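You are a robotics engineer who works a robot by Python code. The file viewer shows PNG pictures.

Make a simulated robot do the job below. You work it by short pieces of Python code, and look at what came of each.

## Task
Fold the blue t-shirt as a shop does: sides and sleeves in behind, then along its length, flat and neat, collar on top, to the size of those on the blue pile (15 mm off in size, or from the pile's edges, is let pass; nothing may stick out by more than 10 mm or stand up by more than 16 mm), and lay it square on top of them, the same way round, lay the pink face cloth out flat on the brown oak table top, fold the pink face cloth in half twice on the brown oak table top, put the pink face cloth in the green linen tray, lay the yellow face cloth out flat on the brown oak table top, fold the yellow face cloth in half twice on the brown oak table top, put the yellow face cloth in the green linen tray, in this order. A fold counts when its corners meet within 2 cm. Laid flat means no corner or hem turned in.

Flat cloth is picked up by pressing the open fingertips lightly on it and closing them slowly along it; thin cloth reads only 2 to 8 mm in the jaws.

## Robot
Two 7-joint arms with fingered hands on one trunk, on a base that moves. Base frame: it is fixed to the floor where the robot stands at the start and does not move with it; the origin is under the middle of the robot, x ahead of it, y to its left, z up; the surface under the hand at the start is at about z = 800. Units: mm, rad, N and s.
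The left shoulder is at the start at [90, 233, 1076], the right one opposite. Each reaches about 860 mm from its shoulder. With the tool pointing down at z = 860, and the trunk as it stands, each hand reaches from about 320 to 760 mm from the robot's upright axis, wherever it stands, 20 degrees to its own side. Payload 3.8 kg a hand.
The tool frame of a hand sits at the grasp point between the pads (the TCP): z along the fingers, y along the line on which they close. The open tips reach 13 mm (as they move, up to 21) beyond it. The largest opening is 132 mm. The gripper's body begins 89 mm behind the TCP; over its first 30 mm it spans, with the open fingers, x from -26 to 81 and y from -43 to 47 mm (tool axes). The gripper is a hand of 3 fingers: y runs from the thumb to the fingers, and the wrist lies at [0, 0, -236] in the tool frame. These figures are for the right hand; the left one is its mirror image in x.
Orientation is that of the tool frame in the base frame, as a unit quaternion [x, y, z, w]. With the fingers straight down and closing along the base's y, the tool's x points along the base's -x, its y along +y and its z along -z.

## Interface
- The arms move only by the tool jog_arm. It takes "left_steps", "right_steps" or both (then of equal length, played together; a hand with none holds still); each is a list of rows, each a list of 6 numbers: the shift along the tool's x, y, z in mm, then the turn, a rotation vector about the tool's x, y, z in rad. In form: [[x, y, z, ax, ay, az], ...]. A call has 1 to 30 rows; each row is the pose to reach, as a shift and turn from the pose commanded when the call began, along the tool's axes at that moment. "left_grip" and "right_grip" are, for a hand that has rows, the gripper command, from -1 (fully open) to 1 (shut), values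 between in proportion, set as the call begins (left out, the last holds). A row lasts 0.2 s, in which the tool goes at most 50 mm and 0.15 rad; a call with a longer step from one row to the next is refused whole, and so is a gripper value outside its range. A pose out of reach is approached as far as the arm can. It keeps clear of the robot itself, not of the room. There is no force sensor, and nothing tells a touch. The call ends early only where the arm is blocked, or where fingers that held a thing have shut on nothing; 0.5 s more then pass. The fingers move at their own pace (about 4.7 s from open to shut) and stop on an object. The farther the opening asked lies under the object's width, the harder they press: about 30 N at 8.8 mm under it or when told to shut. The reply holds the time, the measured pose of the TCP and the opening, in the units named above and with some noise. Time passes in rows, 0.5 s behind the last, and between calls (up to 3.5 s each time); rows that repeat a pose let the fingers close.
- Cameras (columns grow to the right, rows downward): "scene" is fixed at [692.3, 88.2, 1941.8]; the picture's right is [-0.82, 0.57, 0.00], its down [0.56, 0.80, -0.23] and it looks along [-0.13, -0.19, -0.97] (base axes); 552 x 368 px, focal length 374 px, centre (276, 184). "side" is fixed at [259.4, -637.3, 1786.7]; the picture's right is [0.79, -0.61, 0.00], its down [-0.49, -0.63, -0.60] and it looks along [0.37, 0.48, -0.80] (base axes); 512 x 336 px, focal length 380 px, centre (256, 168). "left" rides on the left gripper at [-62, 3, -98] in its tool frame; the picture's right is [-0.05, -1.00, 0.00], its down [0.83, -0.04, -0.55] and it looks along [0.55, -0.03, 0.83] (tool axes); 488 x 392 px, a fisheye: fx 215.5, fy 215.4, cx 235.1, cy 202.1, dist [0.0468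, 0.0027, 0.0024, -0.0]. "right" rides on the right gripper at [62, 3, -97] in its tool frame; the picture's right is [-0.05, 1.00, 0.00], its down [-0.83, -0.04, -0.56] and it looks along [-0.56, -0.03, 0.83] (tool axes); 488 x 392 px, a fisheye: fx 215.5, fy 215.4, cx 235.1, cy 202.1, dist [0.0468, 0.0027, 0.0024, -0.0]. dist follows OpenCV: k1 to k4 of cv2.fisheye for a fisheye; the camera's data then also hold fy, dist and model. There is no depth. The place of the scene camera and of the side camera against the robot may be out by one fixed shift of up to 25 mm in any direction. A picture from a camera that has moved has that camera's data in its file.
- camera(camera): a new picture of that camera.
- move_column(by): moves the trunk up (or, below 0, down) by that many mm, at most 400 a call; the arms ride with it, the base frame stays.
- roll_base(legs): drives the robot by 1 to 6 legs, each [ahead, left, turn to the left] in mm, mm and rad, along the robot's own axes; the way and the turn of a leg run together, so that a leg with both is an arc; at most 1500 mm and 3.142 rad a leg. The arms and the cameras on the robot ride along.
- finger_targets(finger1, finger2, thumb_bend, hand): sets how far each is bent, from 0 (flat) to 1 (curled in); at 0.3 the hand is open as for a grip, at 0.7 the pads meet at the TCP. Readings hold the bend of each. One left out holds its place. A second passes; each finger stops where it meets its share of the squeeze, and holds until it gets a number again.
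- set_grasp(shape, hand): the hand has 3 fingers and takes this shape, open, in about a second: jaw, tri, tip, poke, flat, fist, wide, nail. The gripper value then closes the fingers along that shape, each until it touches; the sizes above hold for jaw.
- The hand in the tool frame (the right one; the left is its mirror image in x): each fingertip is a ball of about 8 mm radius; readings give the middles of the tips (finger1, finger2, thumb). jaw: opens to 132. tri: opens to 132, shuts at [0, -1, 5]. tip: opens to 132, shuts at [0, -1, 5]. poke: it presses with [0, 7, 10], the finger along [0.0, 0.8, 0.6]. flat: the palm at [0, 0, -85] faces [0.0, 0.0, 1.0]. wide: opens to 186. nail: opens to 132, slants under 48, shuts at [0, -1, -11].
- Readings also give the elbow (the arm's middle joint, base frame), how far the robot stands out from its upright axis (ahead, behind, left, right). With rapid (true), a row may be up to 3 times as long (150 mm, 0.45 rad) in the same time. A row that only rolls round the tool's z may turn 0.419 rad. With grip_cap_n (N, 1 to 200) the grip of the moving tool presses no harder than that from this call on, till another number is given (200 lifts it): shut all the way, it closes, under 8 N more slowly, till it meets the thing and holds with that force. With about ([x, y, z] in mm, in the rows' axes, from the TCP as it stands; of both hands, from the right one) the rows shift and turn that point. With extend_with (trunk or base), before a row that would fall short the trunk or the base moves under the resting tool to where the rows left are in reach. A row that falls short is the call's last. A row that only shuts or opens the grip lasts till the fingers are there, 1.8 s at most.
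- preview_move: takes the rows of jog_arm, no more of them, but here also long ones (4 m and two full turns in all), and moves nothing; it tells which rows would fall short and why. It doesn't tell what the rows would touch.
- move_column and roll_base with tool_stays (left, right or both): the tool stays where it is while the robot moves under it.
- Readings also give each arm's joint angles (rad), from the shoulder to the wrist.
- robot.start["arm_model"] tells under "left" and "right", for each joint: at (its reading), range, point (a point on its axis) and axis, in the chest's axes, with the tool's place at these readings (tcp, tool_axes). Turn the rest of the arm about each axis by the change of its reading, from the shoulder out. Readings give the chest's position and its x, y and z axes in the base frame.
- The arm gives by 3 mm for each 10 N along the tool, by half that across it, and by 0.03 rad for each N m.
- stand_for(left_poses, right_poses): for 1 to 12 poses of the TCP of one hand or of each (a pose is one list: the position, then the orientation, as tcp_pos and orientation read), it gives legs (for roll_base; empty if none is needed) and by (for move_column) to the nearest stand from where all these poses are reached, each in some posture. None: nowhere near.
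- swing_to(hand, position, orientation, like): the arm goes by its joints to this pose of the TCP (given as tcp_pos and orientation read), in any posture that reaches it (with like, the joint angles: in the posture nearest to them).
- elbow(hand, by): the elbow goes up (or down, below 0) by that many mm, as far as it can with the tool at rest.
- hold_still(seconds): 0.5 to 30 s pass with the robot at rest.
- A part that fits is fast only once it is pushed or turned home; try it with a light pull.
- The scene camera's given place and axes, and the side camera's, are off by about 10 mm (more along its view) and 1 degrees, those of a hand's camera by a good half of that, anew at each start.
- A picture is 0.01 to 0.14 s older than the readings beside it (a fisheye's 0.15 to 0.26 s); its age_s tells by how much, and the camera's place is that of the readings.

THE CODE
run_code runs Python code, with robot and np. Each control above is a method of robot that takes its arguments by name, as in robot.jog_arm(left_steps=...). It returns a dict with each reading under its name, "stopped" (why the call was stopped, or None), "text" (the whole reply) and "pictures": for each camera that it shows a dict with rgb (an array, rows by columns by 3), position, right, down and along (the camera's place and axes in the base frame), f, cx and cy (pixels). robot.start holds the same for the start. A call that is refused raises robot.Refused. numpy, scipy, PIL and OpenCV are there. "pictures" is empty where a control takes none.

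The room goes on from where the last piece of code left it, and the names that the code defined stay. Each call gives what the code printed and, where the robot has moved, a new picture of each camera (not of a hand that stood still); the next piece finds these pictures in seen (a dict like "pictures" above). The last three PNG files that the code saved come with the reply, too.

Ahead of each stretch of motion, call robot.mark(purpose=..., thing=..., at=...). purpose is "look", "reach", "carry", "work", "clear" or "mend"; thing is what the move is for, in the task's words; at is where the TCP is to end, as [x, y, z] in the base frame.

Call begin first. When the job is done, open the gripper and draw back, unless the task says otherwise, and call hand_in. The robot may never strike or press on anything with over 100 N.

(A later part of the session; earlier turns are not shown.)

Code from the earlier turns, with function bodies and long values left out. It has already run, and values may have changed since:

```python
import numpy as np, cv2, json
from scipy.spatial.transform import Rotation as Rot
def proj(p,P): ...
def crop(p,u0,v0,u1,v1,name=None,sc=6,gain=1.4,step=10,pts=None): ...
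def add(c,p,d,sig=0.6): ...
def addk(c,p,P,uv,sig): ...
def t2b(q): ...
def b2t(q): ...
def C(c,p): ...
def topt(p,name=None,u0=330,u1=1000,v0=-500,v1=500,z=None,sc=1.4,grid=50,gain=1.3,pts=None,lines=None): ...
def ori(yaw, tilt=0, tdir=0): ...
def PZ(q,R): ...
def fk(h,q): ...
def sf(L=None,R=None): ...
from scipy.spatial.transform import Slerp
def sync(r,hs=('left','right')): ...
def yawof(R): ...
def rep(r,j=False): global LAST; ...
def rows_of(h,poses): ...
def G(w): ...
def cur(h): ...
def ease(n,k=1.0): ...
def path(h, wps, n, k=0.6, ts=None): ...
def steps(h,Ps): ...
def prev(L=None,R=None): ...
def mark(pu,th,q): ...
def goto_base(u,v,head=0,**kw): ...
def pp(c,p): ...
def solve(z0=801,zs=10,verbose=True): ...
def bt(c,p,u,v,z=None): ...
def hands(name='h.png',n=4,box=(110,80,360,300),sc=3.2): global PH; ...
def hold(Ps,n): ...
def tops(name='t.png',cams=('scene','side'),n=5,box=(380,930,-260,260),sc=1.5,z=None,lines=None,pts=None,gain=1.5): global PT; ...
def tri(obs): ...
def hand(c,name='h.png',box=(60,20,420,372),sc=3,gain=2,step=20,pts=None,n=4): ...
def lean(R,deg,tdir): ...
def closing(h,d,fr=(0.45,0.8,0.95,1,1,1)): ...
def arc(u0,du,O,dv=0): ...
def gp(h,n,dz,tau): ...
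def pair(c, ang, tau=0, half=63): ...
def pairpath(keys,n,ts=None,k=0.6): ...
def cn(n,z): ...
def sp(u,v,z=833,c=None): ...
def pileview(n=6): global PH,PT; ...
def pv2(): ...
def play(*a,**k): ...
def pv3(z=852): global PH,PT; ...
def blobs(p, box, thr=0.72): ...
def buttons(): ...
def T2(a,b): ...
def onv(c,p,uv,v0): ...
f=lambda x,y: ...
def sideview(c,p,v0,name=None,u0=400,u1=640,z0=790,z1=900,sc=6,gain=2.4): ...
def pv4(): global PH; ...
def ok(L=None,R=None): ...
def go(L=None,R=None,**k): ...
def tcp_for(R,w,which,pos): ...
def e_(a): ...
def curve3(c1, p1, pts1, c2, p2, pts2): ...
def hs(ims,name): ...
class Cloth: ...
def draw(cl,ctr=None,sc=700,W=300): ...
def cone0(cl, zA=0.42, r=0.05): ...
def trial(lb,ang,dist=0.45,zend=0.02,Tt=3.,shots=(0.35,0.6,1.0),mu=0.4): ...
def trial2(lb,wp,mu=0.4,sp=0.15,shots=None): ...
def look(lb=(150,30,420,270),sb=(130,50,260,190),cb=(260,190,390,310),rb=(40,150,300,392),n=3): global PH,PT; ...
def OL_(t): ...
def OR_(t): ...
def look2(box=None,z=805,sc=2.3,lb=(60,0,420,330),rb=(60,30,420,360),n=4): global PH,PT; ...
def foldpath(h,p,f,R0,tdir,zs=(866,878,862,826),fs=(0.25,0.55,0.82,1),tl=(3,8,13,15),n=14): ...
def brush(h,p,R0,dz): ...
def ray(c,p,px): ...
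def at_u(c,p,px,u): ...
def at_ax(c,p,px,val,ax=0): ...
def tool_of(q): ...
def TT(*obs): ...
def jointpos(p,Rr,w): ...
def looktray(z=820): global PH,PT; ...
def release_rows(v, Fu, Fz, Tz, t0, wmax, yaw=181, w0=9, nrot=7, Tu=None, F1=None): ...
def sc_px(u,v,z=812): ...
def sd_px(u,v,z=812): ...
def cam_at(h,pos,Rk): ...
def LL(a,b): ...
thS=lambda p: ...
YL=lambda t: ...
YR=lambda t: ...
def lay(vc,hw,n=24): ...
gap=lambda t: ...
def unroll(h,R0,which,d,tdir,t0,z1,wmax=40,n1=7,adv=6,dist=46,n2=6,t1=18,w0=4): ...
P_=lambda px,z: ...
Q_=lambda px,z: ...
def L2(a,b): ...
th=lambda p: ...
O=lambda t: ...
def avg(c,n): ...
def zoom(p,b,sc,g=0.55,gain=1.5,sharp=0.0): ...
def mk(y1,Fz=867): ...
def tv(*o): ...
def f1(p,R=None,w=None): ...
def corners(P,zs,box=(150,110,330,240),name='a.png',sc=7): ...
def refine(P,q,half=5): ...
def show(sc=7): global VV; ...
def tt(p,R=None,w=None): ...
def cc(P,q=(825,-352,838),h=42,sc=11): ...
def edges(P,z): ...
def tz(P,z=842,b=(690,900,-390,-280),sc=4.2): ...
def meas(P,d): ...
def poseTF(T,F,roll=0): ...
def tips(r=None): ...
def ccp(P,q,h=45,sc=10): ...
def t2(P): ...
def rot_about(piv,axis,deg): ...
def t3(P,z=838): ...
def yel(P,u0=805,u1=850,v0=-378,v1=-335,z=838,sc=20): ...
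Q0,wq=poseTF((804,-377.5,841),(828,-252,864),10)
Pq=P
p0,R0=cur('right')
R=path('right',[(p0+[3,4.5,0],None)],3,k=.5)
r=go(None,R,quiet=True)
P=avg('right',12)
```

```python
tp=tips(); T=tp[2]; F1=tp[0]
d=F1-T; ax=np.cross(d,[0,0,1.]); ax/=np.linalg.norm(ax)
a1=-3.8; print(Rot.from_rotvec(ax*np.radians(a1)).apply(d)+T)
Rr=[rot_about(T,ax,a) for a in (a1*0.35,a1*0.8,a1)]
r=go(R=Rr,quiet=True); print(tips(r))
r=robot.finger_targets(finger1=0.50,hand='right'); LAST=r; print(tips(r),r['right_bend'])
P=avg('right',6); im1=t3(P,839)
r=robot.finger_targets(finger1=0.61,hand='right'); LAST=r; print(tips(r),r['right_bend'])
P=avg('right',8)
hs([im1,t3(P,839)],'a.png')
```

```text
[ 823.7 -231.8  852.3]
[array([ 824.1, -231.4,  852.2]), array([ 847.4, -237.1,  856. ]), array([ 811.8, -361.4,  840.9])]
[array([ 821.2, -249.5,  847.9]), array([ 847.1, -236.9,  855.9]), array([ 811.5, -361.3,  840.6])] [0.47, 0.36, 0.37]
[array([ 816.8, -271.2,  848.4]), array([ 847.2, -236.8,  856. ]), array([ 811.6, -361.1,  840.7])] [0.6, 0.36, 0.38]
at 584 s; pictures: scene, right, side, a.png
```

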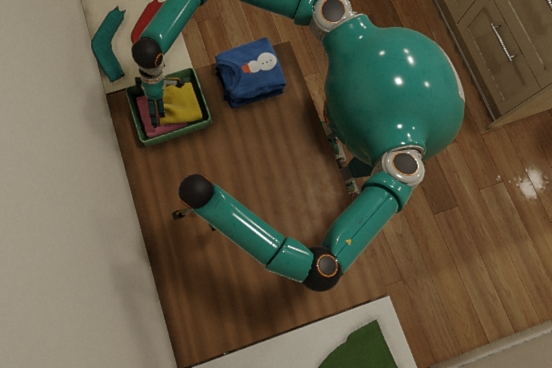

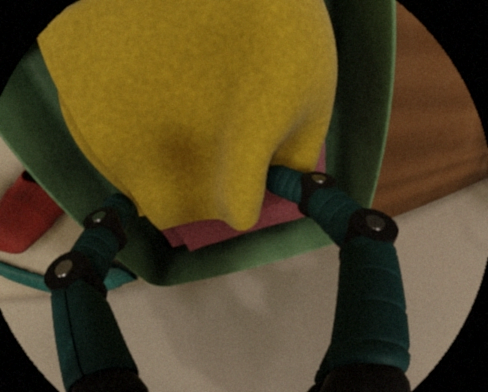

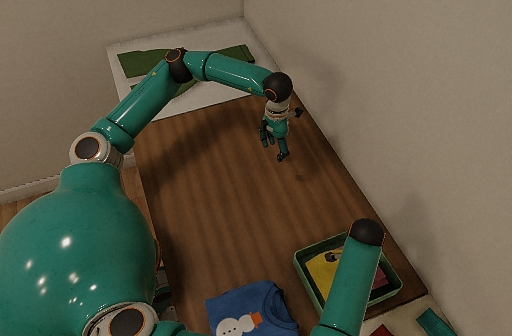

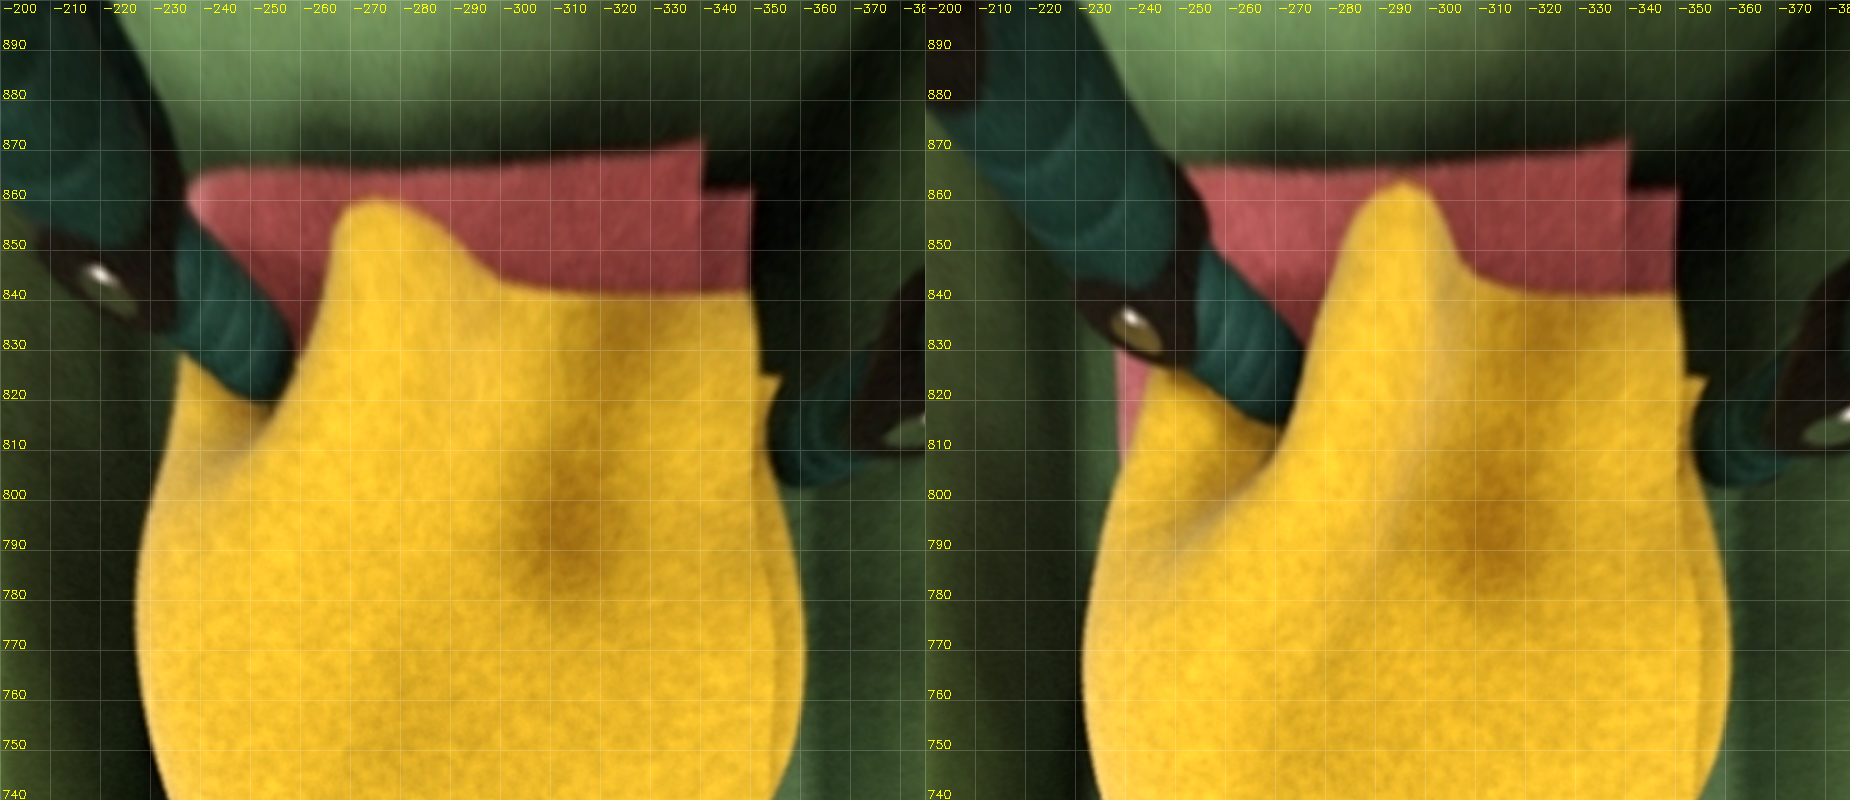

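```python
r=robot.finger_targets(finger1=0.49,hand='right'); LAST=r; print(tips(r),r['right_bend'])
P=avg('right',8)
hs([t3(P,839),zoom(P,(90,60,380,290),3.4,gain=1.4)],'a.png')
```

```text
[array([ 819.6, -254.3,  849.9]), array([ 847.1, -237. ,  855.9]), array([ 811.5, -361.3,  840.6])] [0.49, 0.36, 0.38]
at 585 s; pictures: scene, right, side, a.png
```

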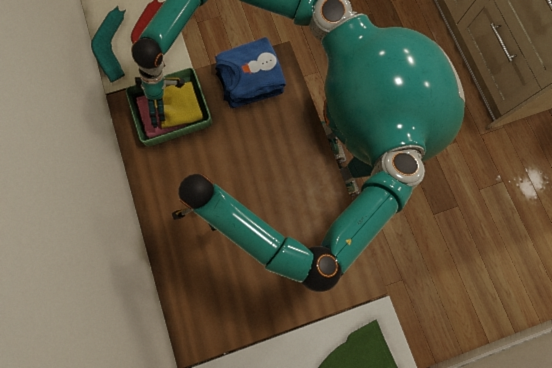

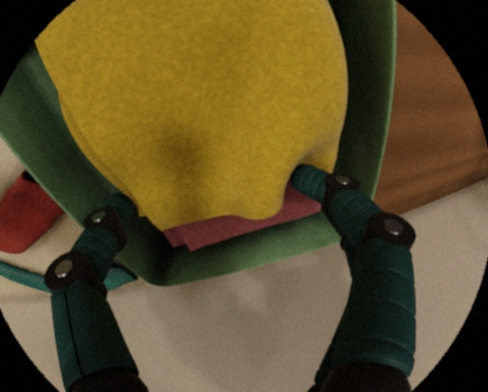

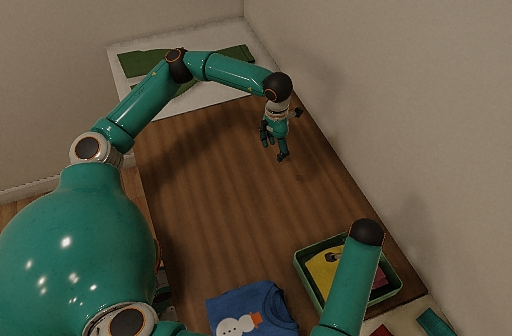

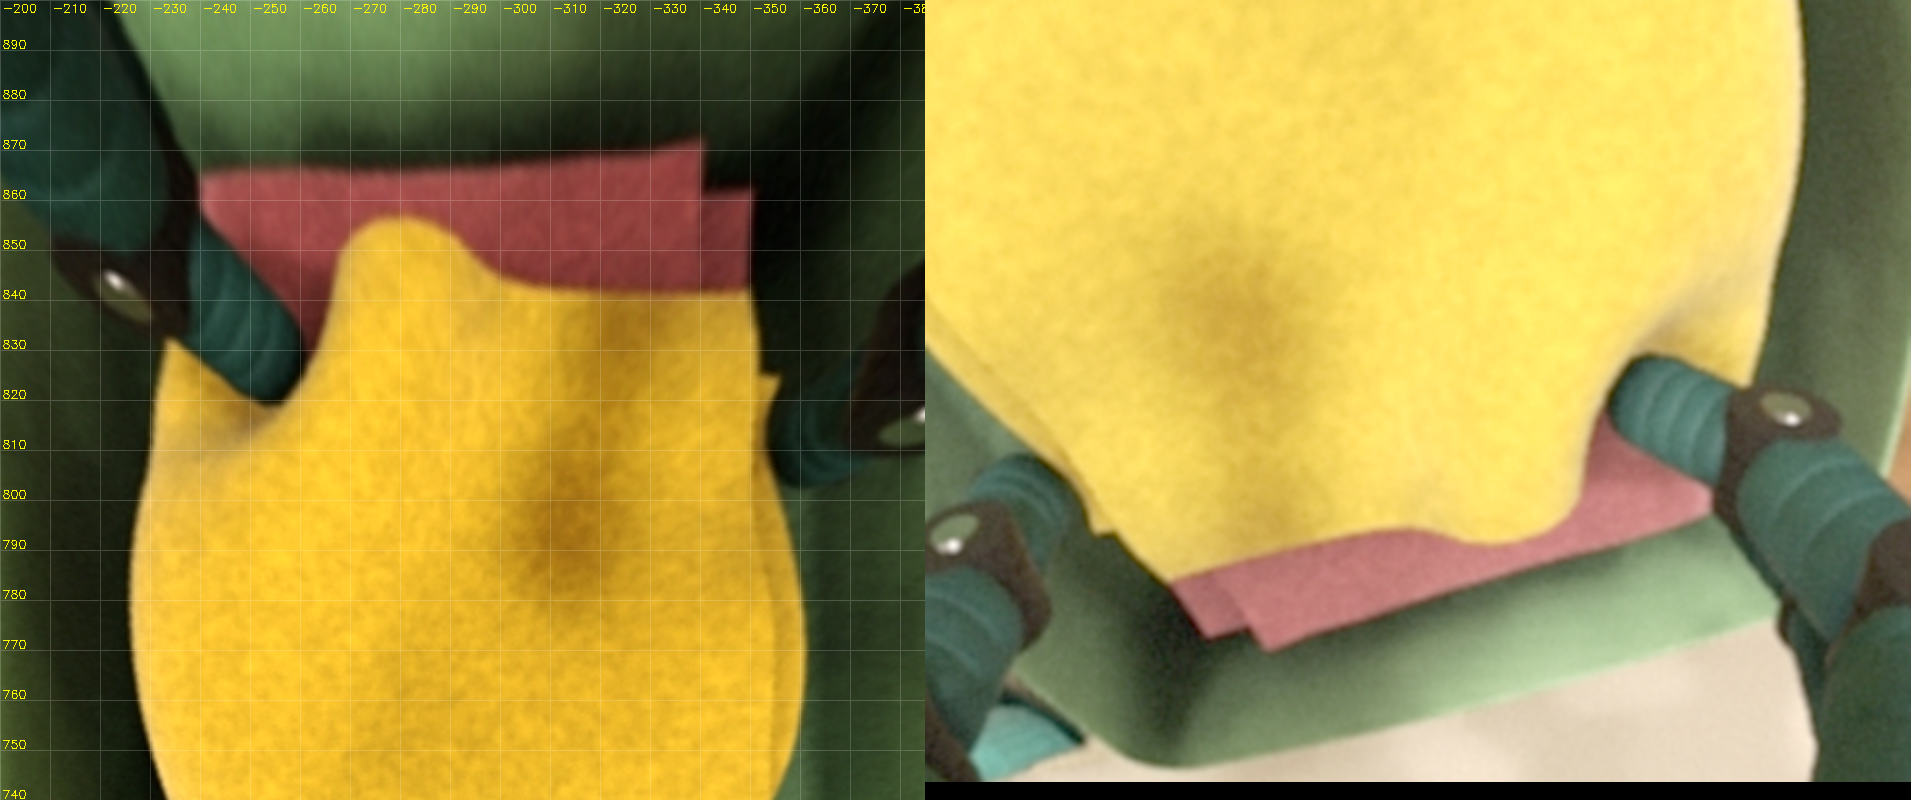

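```python
r=robot.finger_targets(finger1=0.43,hand='right'); LAST=r; print(tips(r),r['right_bend'])
P=avg('right',6); im1=t3(P,839)
Rr=[rot_about(T,ax,a) for a in (1.5,3.7,5.8,7)]
r=go(R=Rr,quiet=True); print(tips(r))
P=avg('right',8)
hs([im1,t3(P,839)],'a.png')
```

```text
[array([ 821.8, -244.7,  851.6]), array([ 847.2, -236.9,  855.9]), array([ 811.6, -361.2,  840.6])] [0.43, 0.36, 0.37]
[array([ 821.8, -246.7,  866. ]), array([ 847.1, -239.5,  871.4]), array([ 811.9, -361.2,  841.3])]
at 587 s; pictures: scene, right, side, a.png
```

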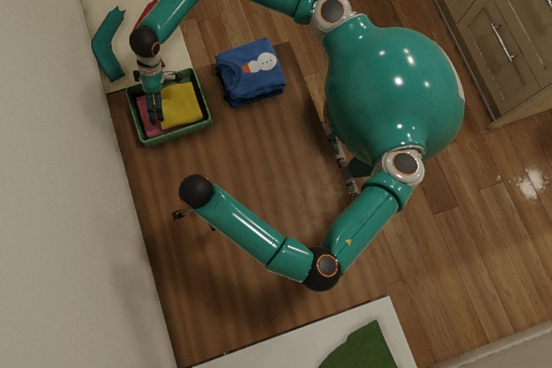

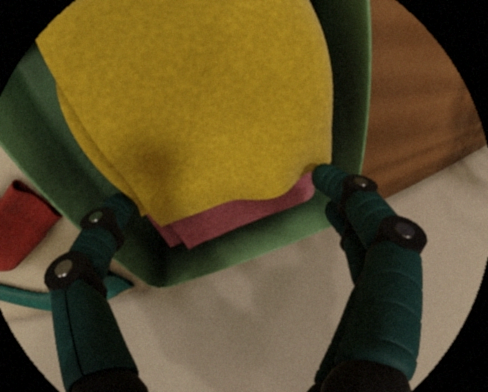

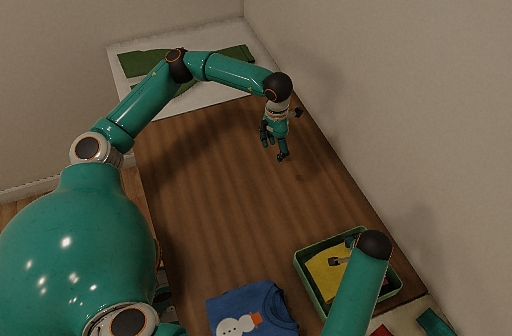

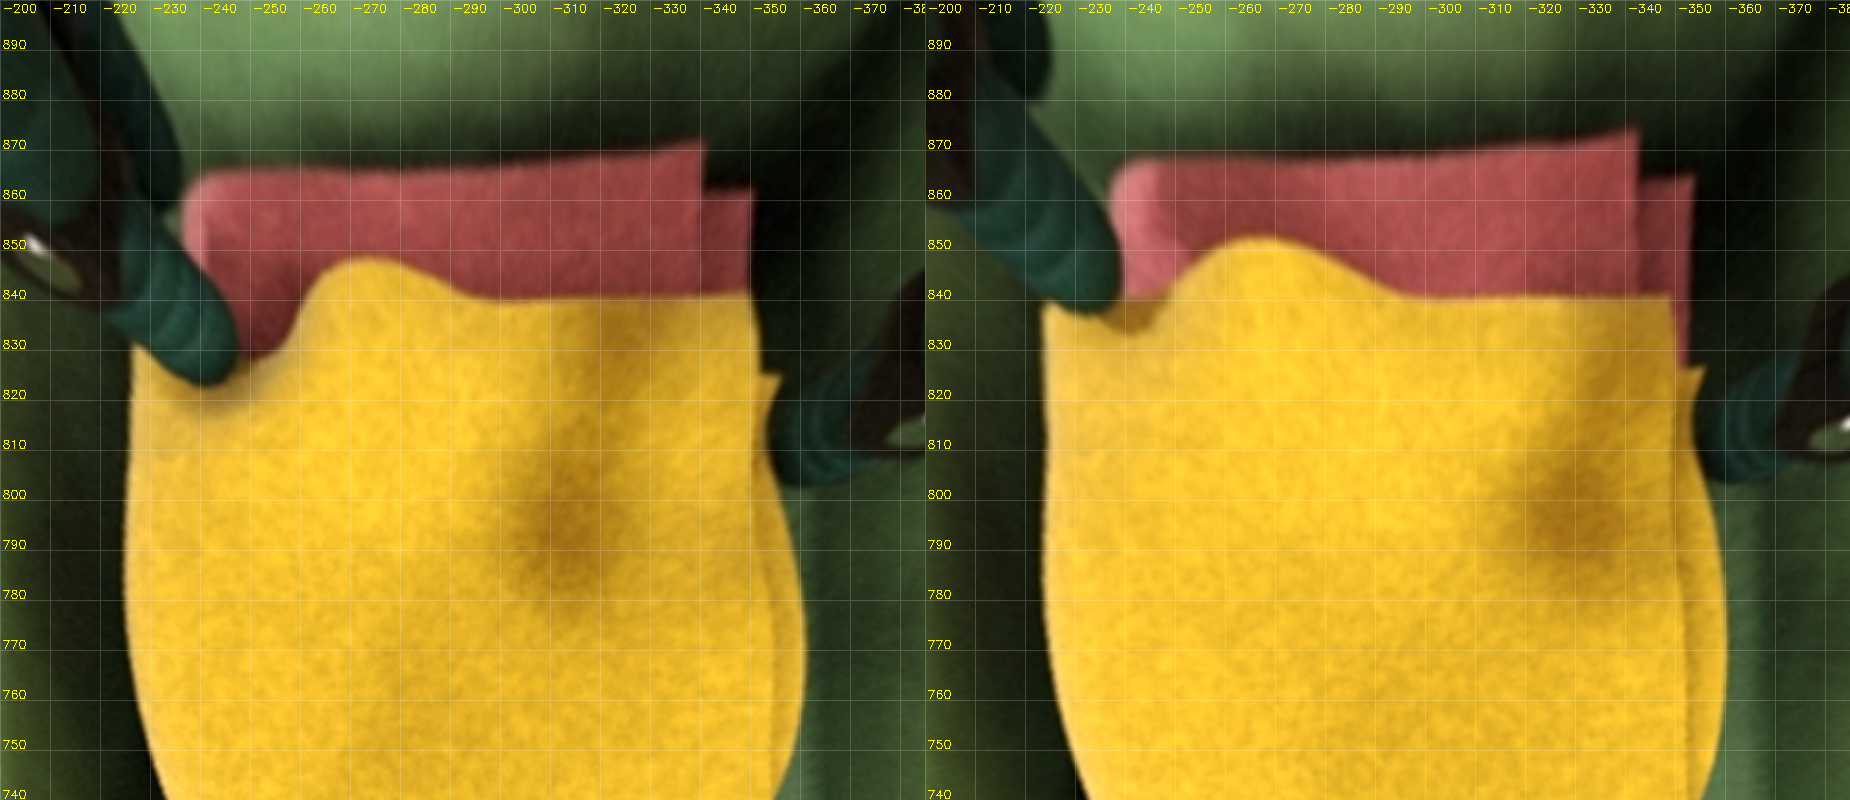

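```python
Rr=[rot_about(T,ax,-a) for a in (2,4.7,6.6,7)]
r=go(R=Rr,quiet=True); print(tips(r))
r=robot.finger_targets(finger1=0.375,hand='right'); LAST=r; print(tips(r),r['right_bend'])
P=avg('right',6); im1=t3(P,839)
Rr=[rot_about(T,ax,a) for a in (1.5,3.7,5.8,7)]
r=go(R=Rr,quiet=True); print(tips(r))
P=avg('right',8)
hs([im1,t3(P,839)],'a.png')
```

```text
[array([ 822.2, -245. ,  852.1]), array([ 847.5, -237.2,  856.3]), array([ 811.9, -361.6,  841.5])]
[array([ 824.7, -235.2,  851.1]), array([ 847.4, -237.2,  856.1]), array([ 811.8, -361.6,  841.4])] [0.37, 0.36, 0.37]
[array([ 824.1, -237.2,  866.8]), array([ 846.8, -239.9,  871.8]), array([ 811.2, -361.6,  842. ])]
at 590 s; pictures: scene, right, side, a.png
```

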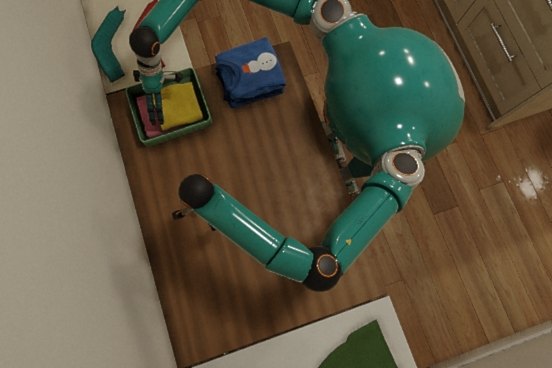

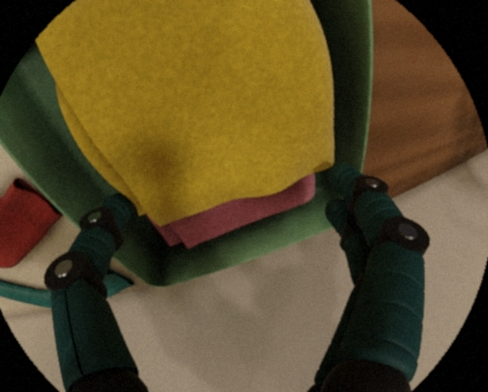

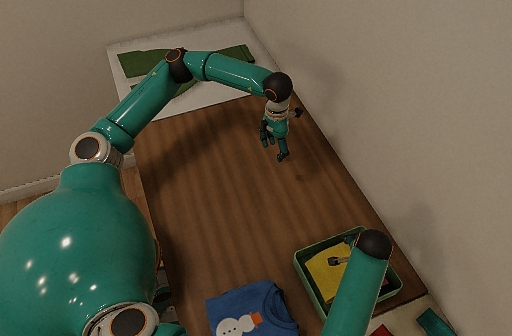

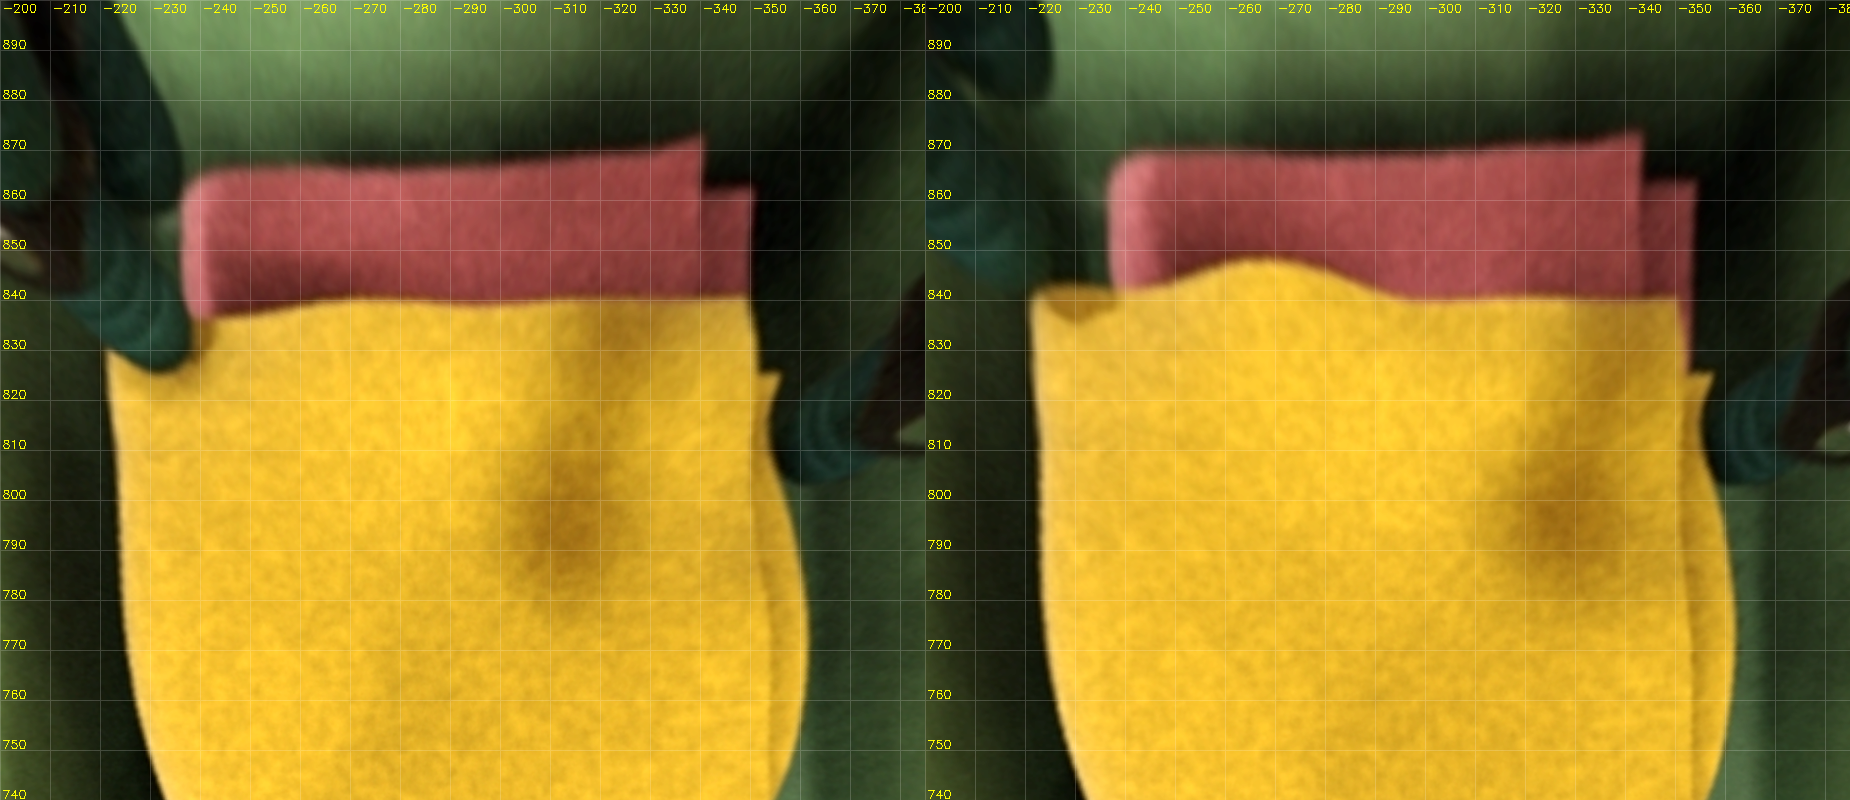

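```python
p0,R0=cur('right')
R=path('right',[(p0+[0,-7,1],None),(p0+[0,-11,8],None),(p0+[-2,-13,20],None)],7,k=.6)
mark('clear','yellow face cloth',R[-1][0])
r=go(None,R,quiet=True); print(tips(r))
Pc=avg('right',24); print(b2t(Pc['position']),b2t(Pq['position']))
hs([t3(Pq,839),t3(Pc,839)],'a.png')
hs([yel(Pq,z=840.6),yel(Pc,z=840.6)],'b.png')
```

```text
[array([ 822.7, -250.2,  886.3]), array([ 845.4, -252.8,  891.3]), array([ 809.8, -374.6,  861.7])]
[ 741.  -314.6  964.1] [ 734.8 -312.8  957. ]
at 592 s; pictures: scene, right, side, a.png, b.png
```

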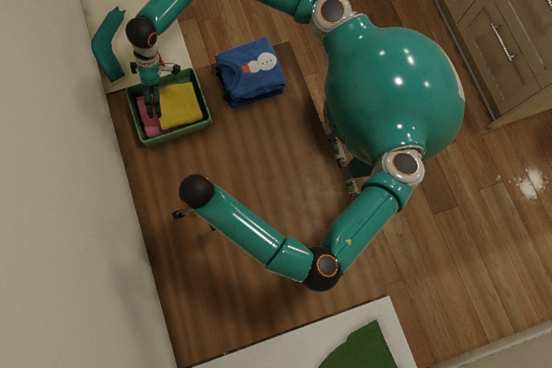

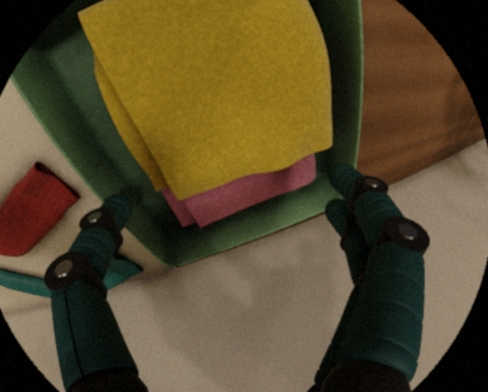

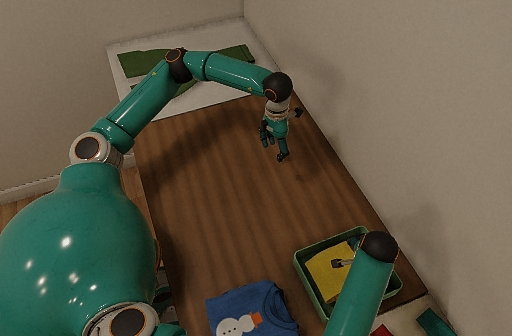

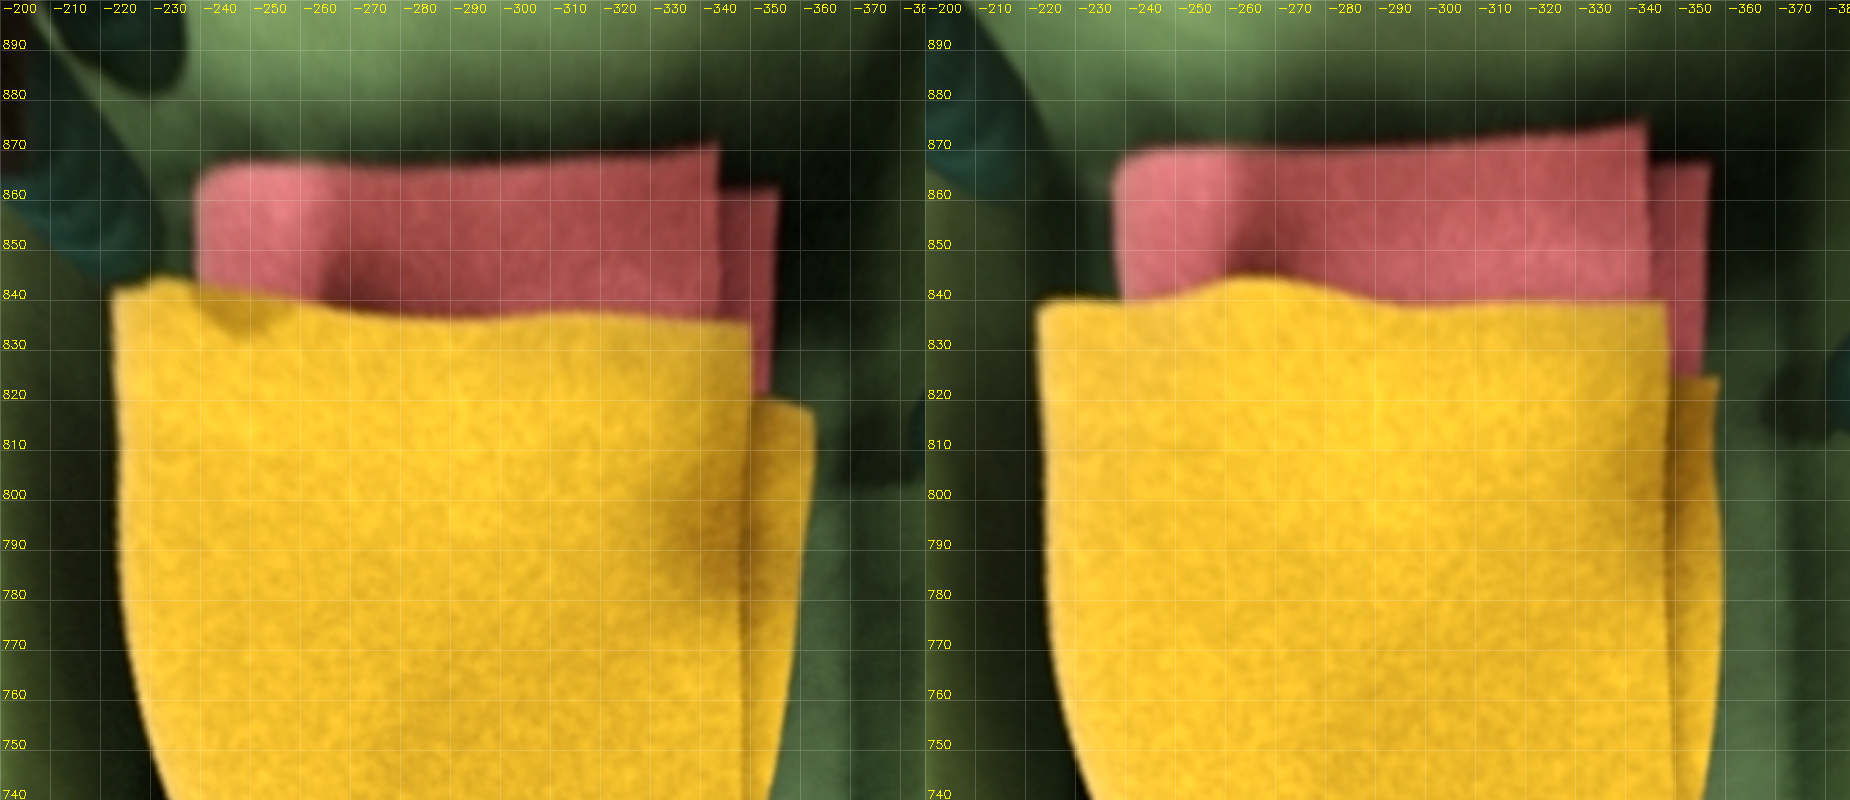

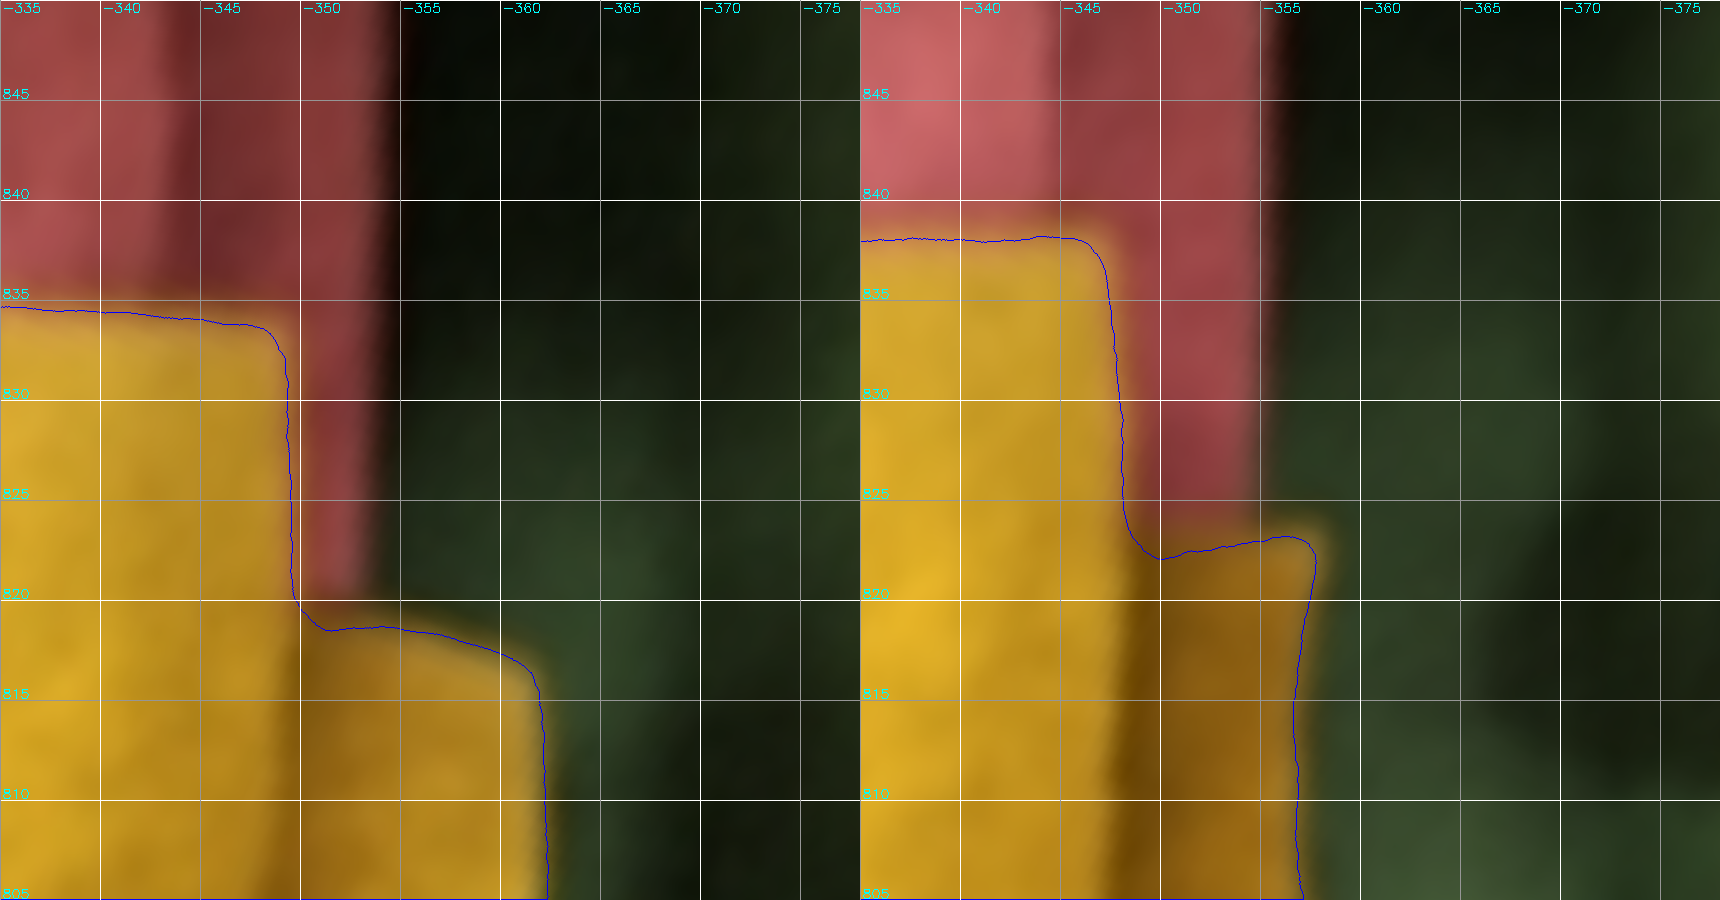

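```python
R0=ori(168,3,90)
p0,R1=cur('right')
R=path('right',[(p0+[10,0,9],Slerp([0,1],Rot.concatenate([R1,R0]))(0.25)),((854,-326,884),R0)],16,k=.4)
print(steps('right',R))
for p,qq in R[::3]+[R[-1]]: print([(p+b2t(qq.apply(o))).round(0) for o in([12,65,5],[-12,65,5],[0,-66,4])])
mark('clear','yellow face cloth',R[-1][0])
r=go(None,R,wr=113); print(tips(r))
Pd=avg('right',24); print(b2t(Pd['position']))
c=proj(C('right',Pd),t2b(np.array([830,-355,834.]))).astype(int); print(c)
hs([crop(Pd,c[0]-40,c[1]-40,c[0]+40,c[1]+40,None,sc=12,gain=2.2,step=10),topt(C('right',Pd),None,680,900,-390,-200,z=835,sc=4.3,grid=10,gain=1.8)],'a.png')
hs([crop(Pd,155,105,210,165,None,sc=14,gain=2.4,step=10),crop(Pc,145,175,215,235,None,sc=14,gain=2.2,step=10)],'b.png')
```

```text
(np.float64(3.127927047835216), 0.13741578570853544)
[array([ 820., -246.,  889.]), array([ 844., -250.,  893.]), array([ 815., -375.,  863.])]
[array([ 811., -249.,  893.]), array([ 835., -247.,  897.]), array([ 836., -376.,  872.])]
[array([ 798., -259.,  890.]), array([ 820., -249.,  894.]), array([ 866., -371.,  877.])]
[array([ 789., -282.,  886.]), array([ 804., -265.,  889.]), array([ 895., -360.,  880.])]
[array([ 786., -307.,  882.]), array([ 796., -285.,  884.]), array([ 911., -348.,  881.])]
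[array([ 788., -324.,  879.]), array([ 793., -301.,  880.]), array([ 919., -339.,  879.])]
[array([ 788., -324.,  879.]), array([ 793., -301.,  880.]), array([ 919., -339.,  879.])]
left uvz [747.7  74.  930. ] err [ 0.2 -0.2 -0.2] rot err 0.002 yaw 95.2 w 47.3 tips y [ 32.6  32.4 -33.2] z [4.2 4.5 3.9]
right uvz [ 853.8 -326.1  884.7] err [-0.2 -0.1  0.7] rot err 0.005 yaw 167.9 w 113.0 tips y [ 64.7  64.4 -65.3] z [5.4 5.8 4.1]
t 595.7 base [185.1 -84.5] head -0.0 chest [ 239.8  -81.8 1013.9]
[array([ 788.1, -323.4,  879.7]), array([ 793.2, -301. ,  880.5]), array([ 917.6, -339.6,  879.6])]
[ 837.3 -391.5  978.4]
[250 115]
at 596 s; pictures: scene, right, side, a.png, b.png
```

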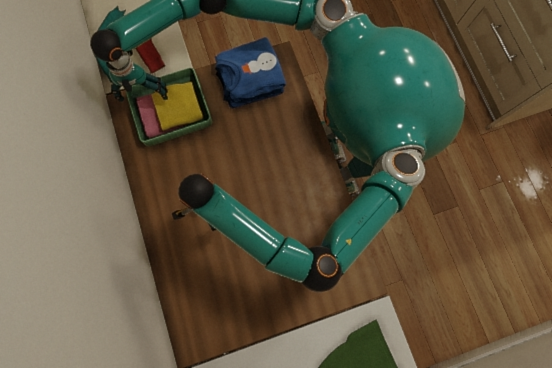

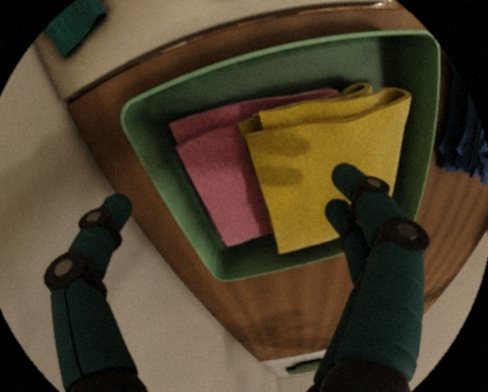

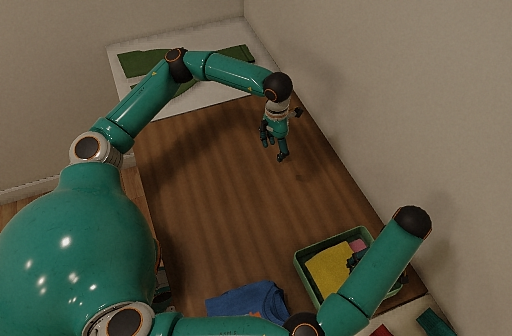

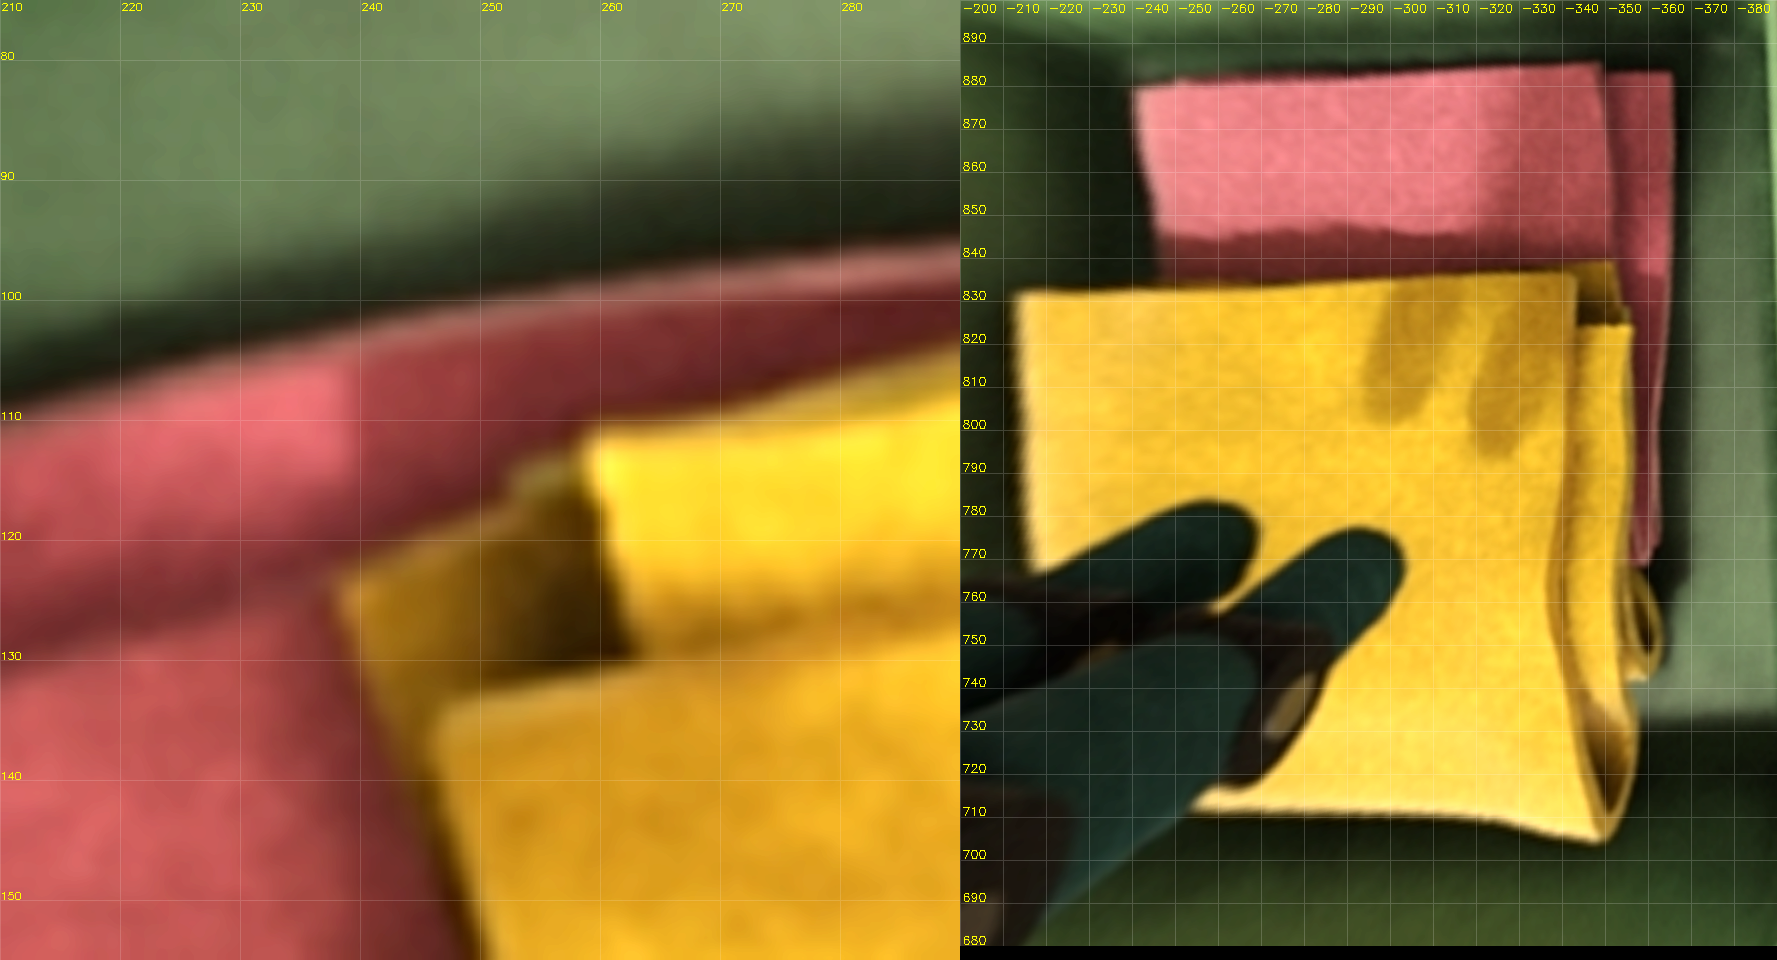

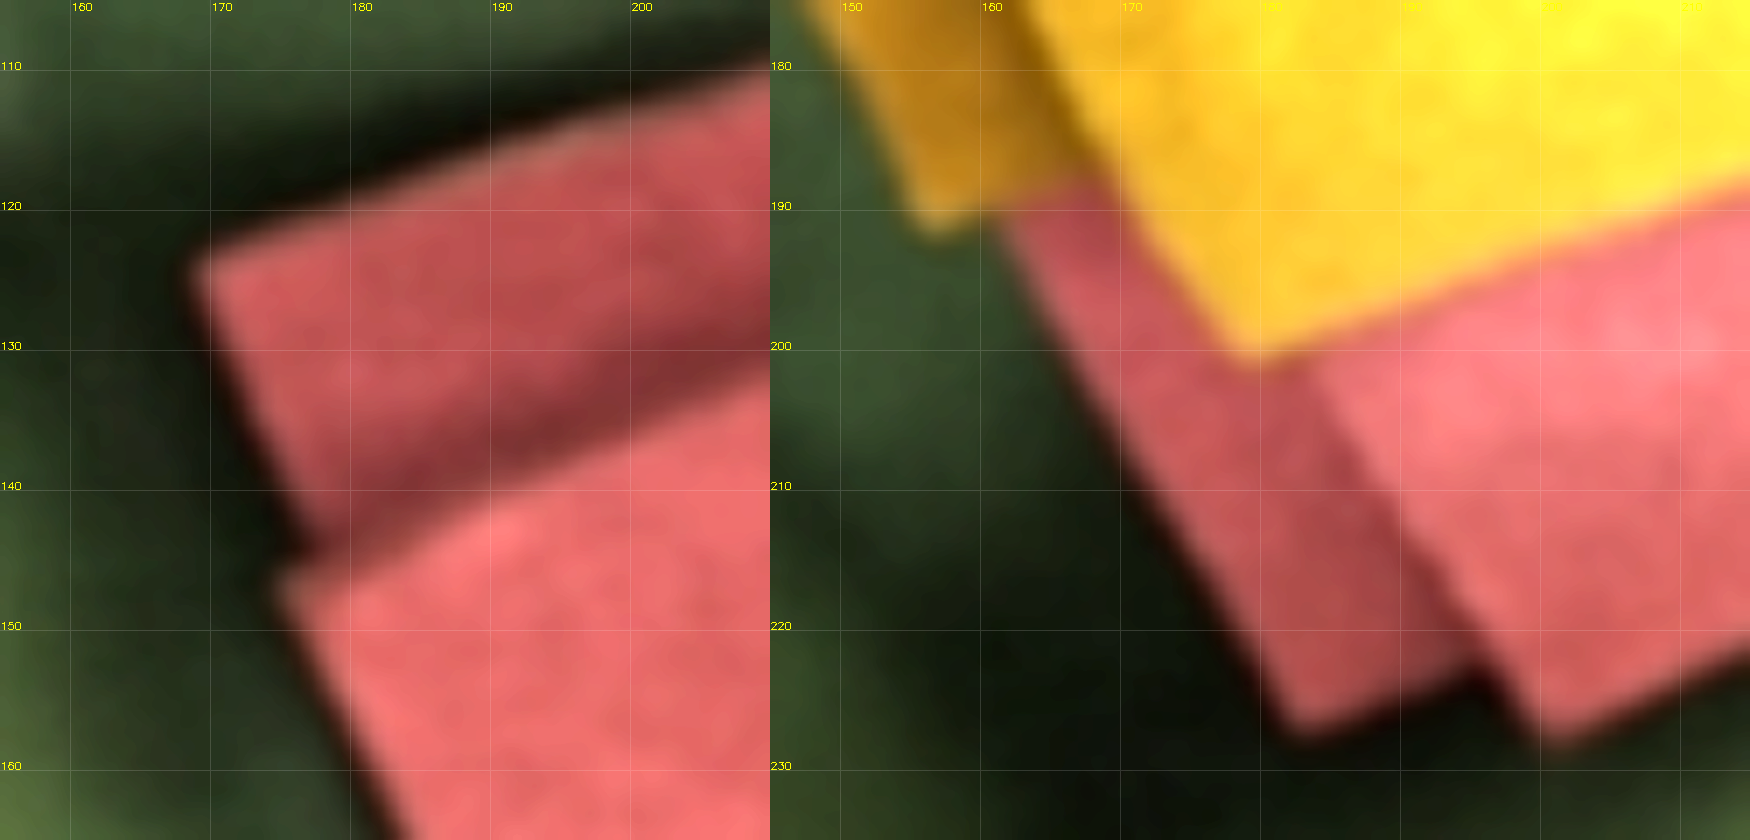

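```python
q=meas(Pd,{'A':((258.5,110.8),837),'B':((246,133.7),841.5),'C':((237.7,123.3),825.5),'D':((252.3,114),830.5),'pA':((168.7,123.5),820),'pB':((174.7,146.3),826.5)})
Q={}
for n,a,b in(('A',(156.3,192),(258.5,110.8)),('B',(178.8,201.6),(246,133.7)),('pA',(182.6,228),(168.7,123.5)),('pB',(200.7,228.5),(174.7,146.3))):
    Q[n]=tv((Pc,a),(Pd,b)); print(n,Q[n].round(1))
print(np.linalg.norm((Q['A']-Q['B'])[:2]),np.linalg.norm(Q['A']-Q['B']),np.linalg.norm((Q['pA']-Q['pB'])[:2]),np.linalg.norm(Q['pA']-Q['pB']))
print(cur('left')[0],LAST['robot x, y, heading'],LAST['stands out'])
```

```text
A [ 824.5 -357.4  837. ] {'B': (16.2, 16.8), 'C': (17.2, 20.7), 'D': (4.9, 8.1)}
B [ 835.9 -345.9  841.5] {'C': (5.3, 16.8), 'D': (11.4, 15.9)}
C [ 839.8 -349.4  825.5] {'D': (12.4, 13.4)}
D [ 828.6 -354.6  830.5] {}
pA [ 888.5 -362.9  820. ] {'pB': (16.4, 17.7)}
pB [ 888.7 -346.5  826.5] {}
A [ 824.5 -358.3  839.7]
B [ 835.9 -346.7  844.1]
pA [ 887.6 -363.8  820.8]
pB [ 888.1 -347.1  828. ]
16.294091376494915 16.853659831248816 16.73135916876833 18.22073771707899
[747.6  74.1 930.2] [154.9, -132.0, -0.278] [740.0, 290.0, 450.0, 430.0]
at 596 s; pictures: none, as the robot has not moved
```

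```python
p0,R0=cur('right'); l0,RL0=cur('left')
R=path('right',[(p0+[-8,3,50],None),((700,-270,985),ori(170))],12,k=.6)
L=path('left',[((660,90,985),None)],12,k=.6)
print(steps('right',R),steps('left',L))
mark('clear','draw back from the green linen tray',(470,-270,985))
r=go(L,R,wl=132,wr=132)
if not r.get('stopped'):
    r=goto_base(-60,-84.5)
PT={c:avg(c,10) for c in('scene','side')}; PH={'right':avg('right',8)}
hs([topt(C(c,PT[c]),None,360,960,-470,-120,z=z,sc=1.6,grid=50,gain=1.5) for c,z in(('scene',850),('side',850))],'a.png')
hs([zoom(PH['right'],(0,0,488,392),2.2,gain=1.3)],'b.png')
```

```text
(np.float64(28.623723384614177), 0.010807705625815749) (np.float64(13.70158382992639), 0.0)
left uvz [659.5  89.5 984.7] err [-0.5 -0.5 -0.3] rot err 0.002 yaw 95.2 w 130.2 tips y [ 74.2  74.3 -74.5] z [5.3 5.4 4.3]
right uvz [ 700.  -270.3  985.4] err [ 0.  -0.3  0.4] rot err 0.005 yaw 169.8 w 132.1 tips y [ 73.5  73.7 -74.9] z [5.8 5.1 3.7]
t 598.5 base [185.1 -84.5] head -0.0 chest [ 239.9  -81.9 1012.9]
left uvz [413.7  90.2 985.1] err [0. 0. 0.] rot err 0.000 yaw 95.2 w 130.2 tips y [ 74.2  74.3 -74.5] z [5.3 5.4 4.3]
   q [2.39, 1.26, -1.28, 1.82, -1.14, 1.79, -0.32] elbow [ 272.7  341.7 1143. ]
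right uvz [ 454.6 -270.1  985.5] err [0. 0. 0.] rot err 0.000 yaw 169.9 w 132.1 tips y [ 73.5  73.7 -74.9] z [5.8 5.1 3.7]
   q [2.3, 1.22, -1.2, 1.67, 1.92, -1.86, -1.93] elbow [ 287.  -499.7 1125.9]
t 600.7 base [-60.2 -85.8] head 0.3 chest [  -5.9  -81.8 1013. ]
at 601 s; pictures: scene, right, left, side, a.png, b.png
```

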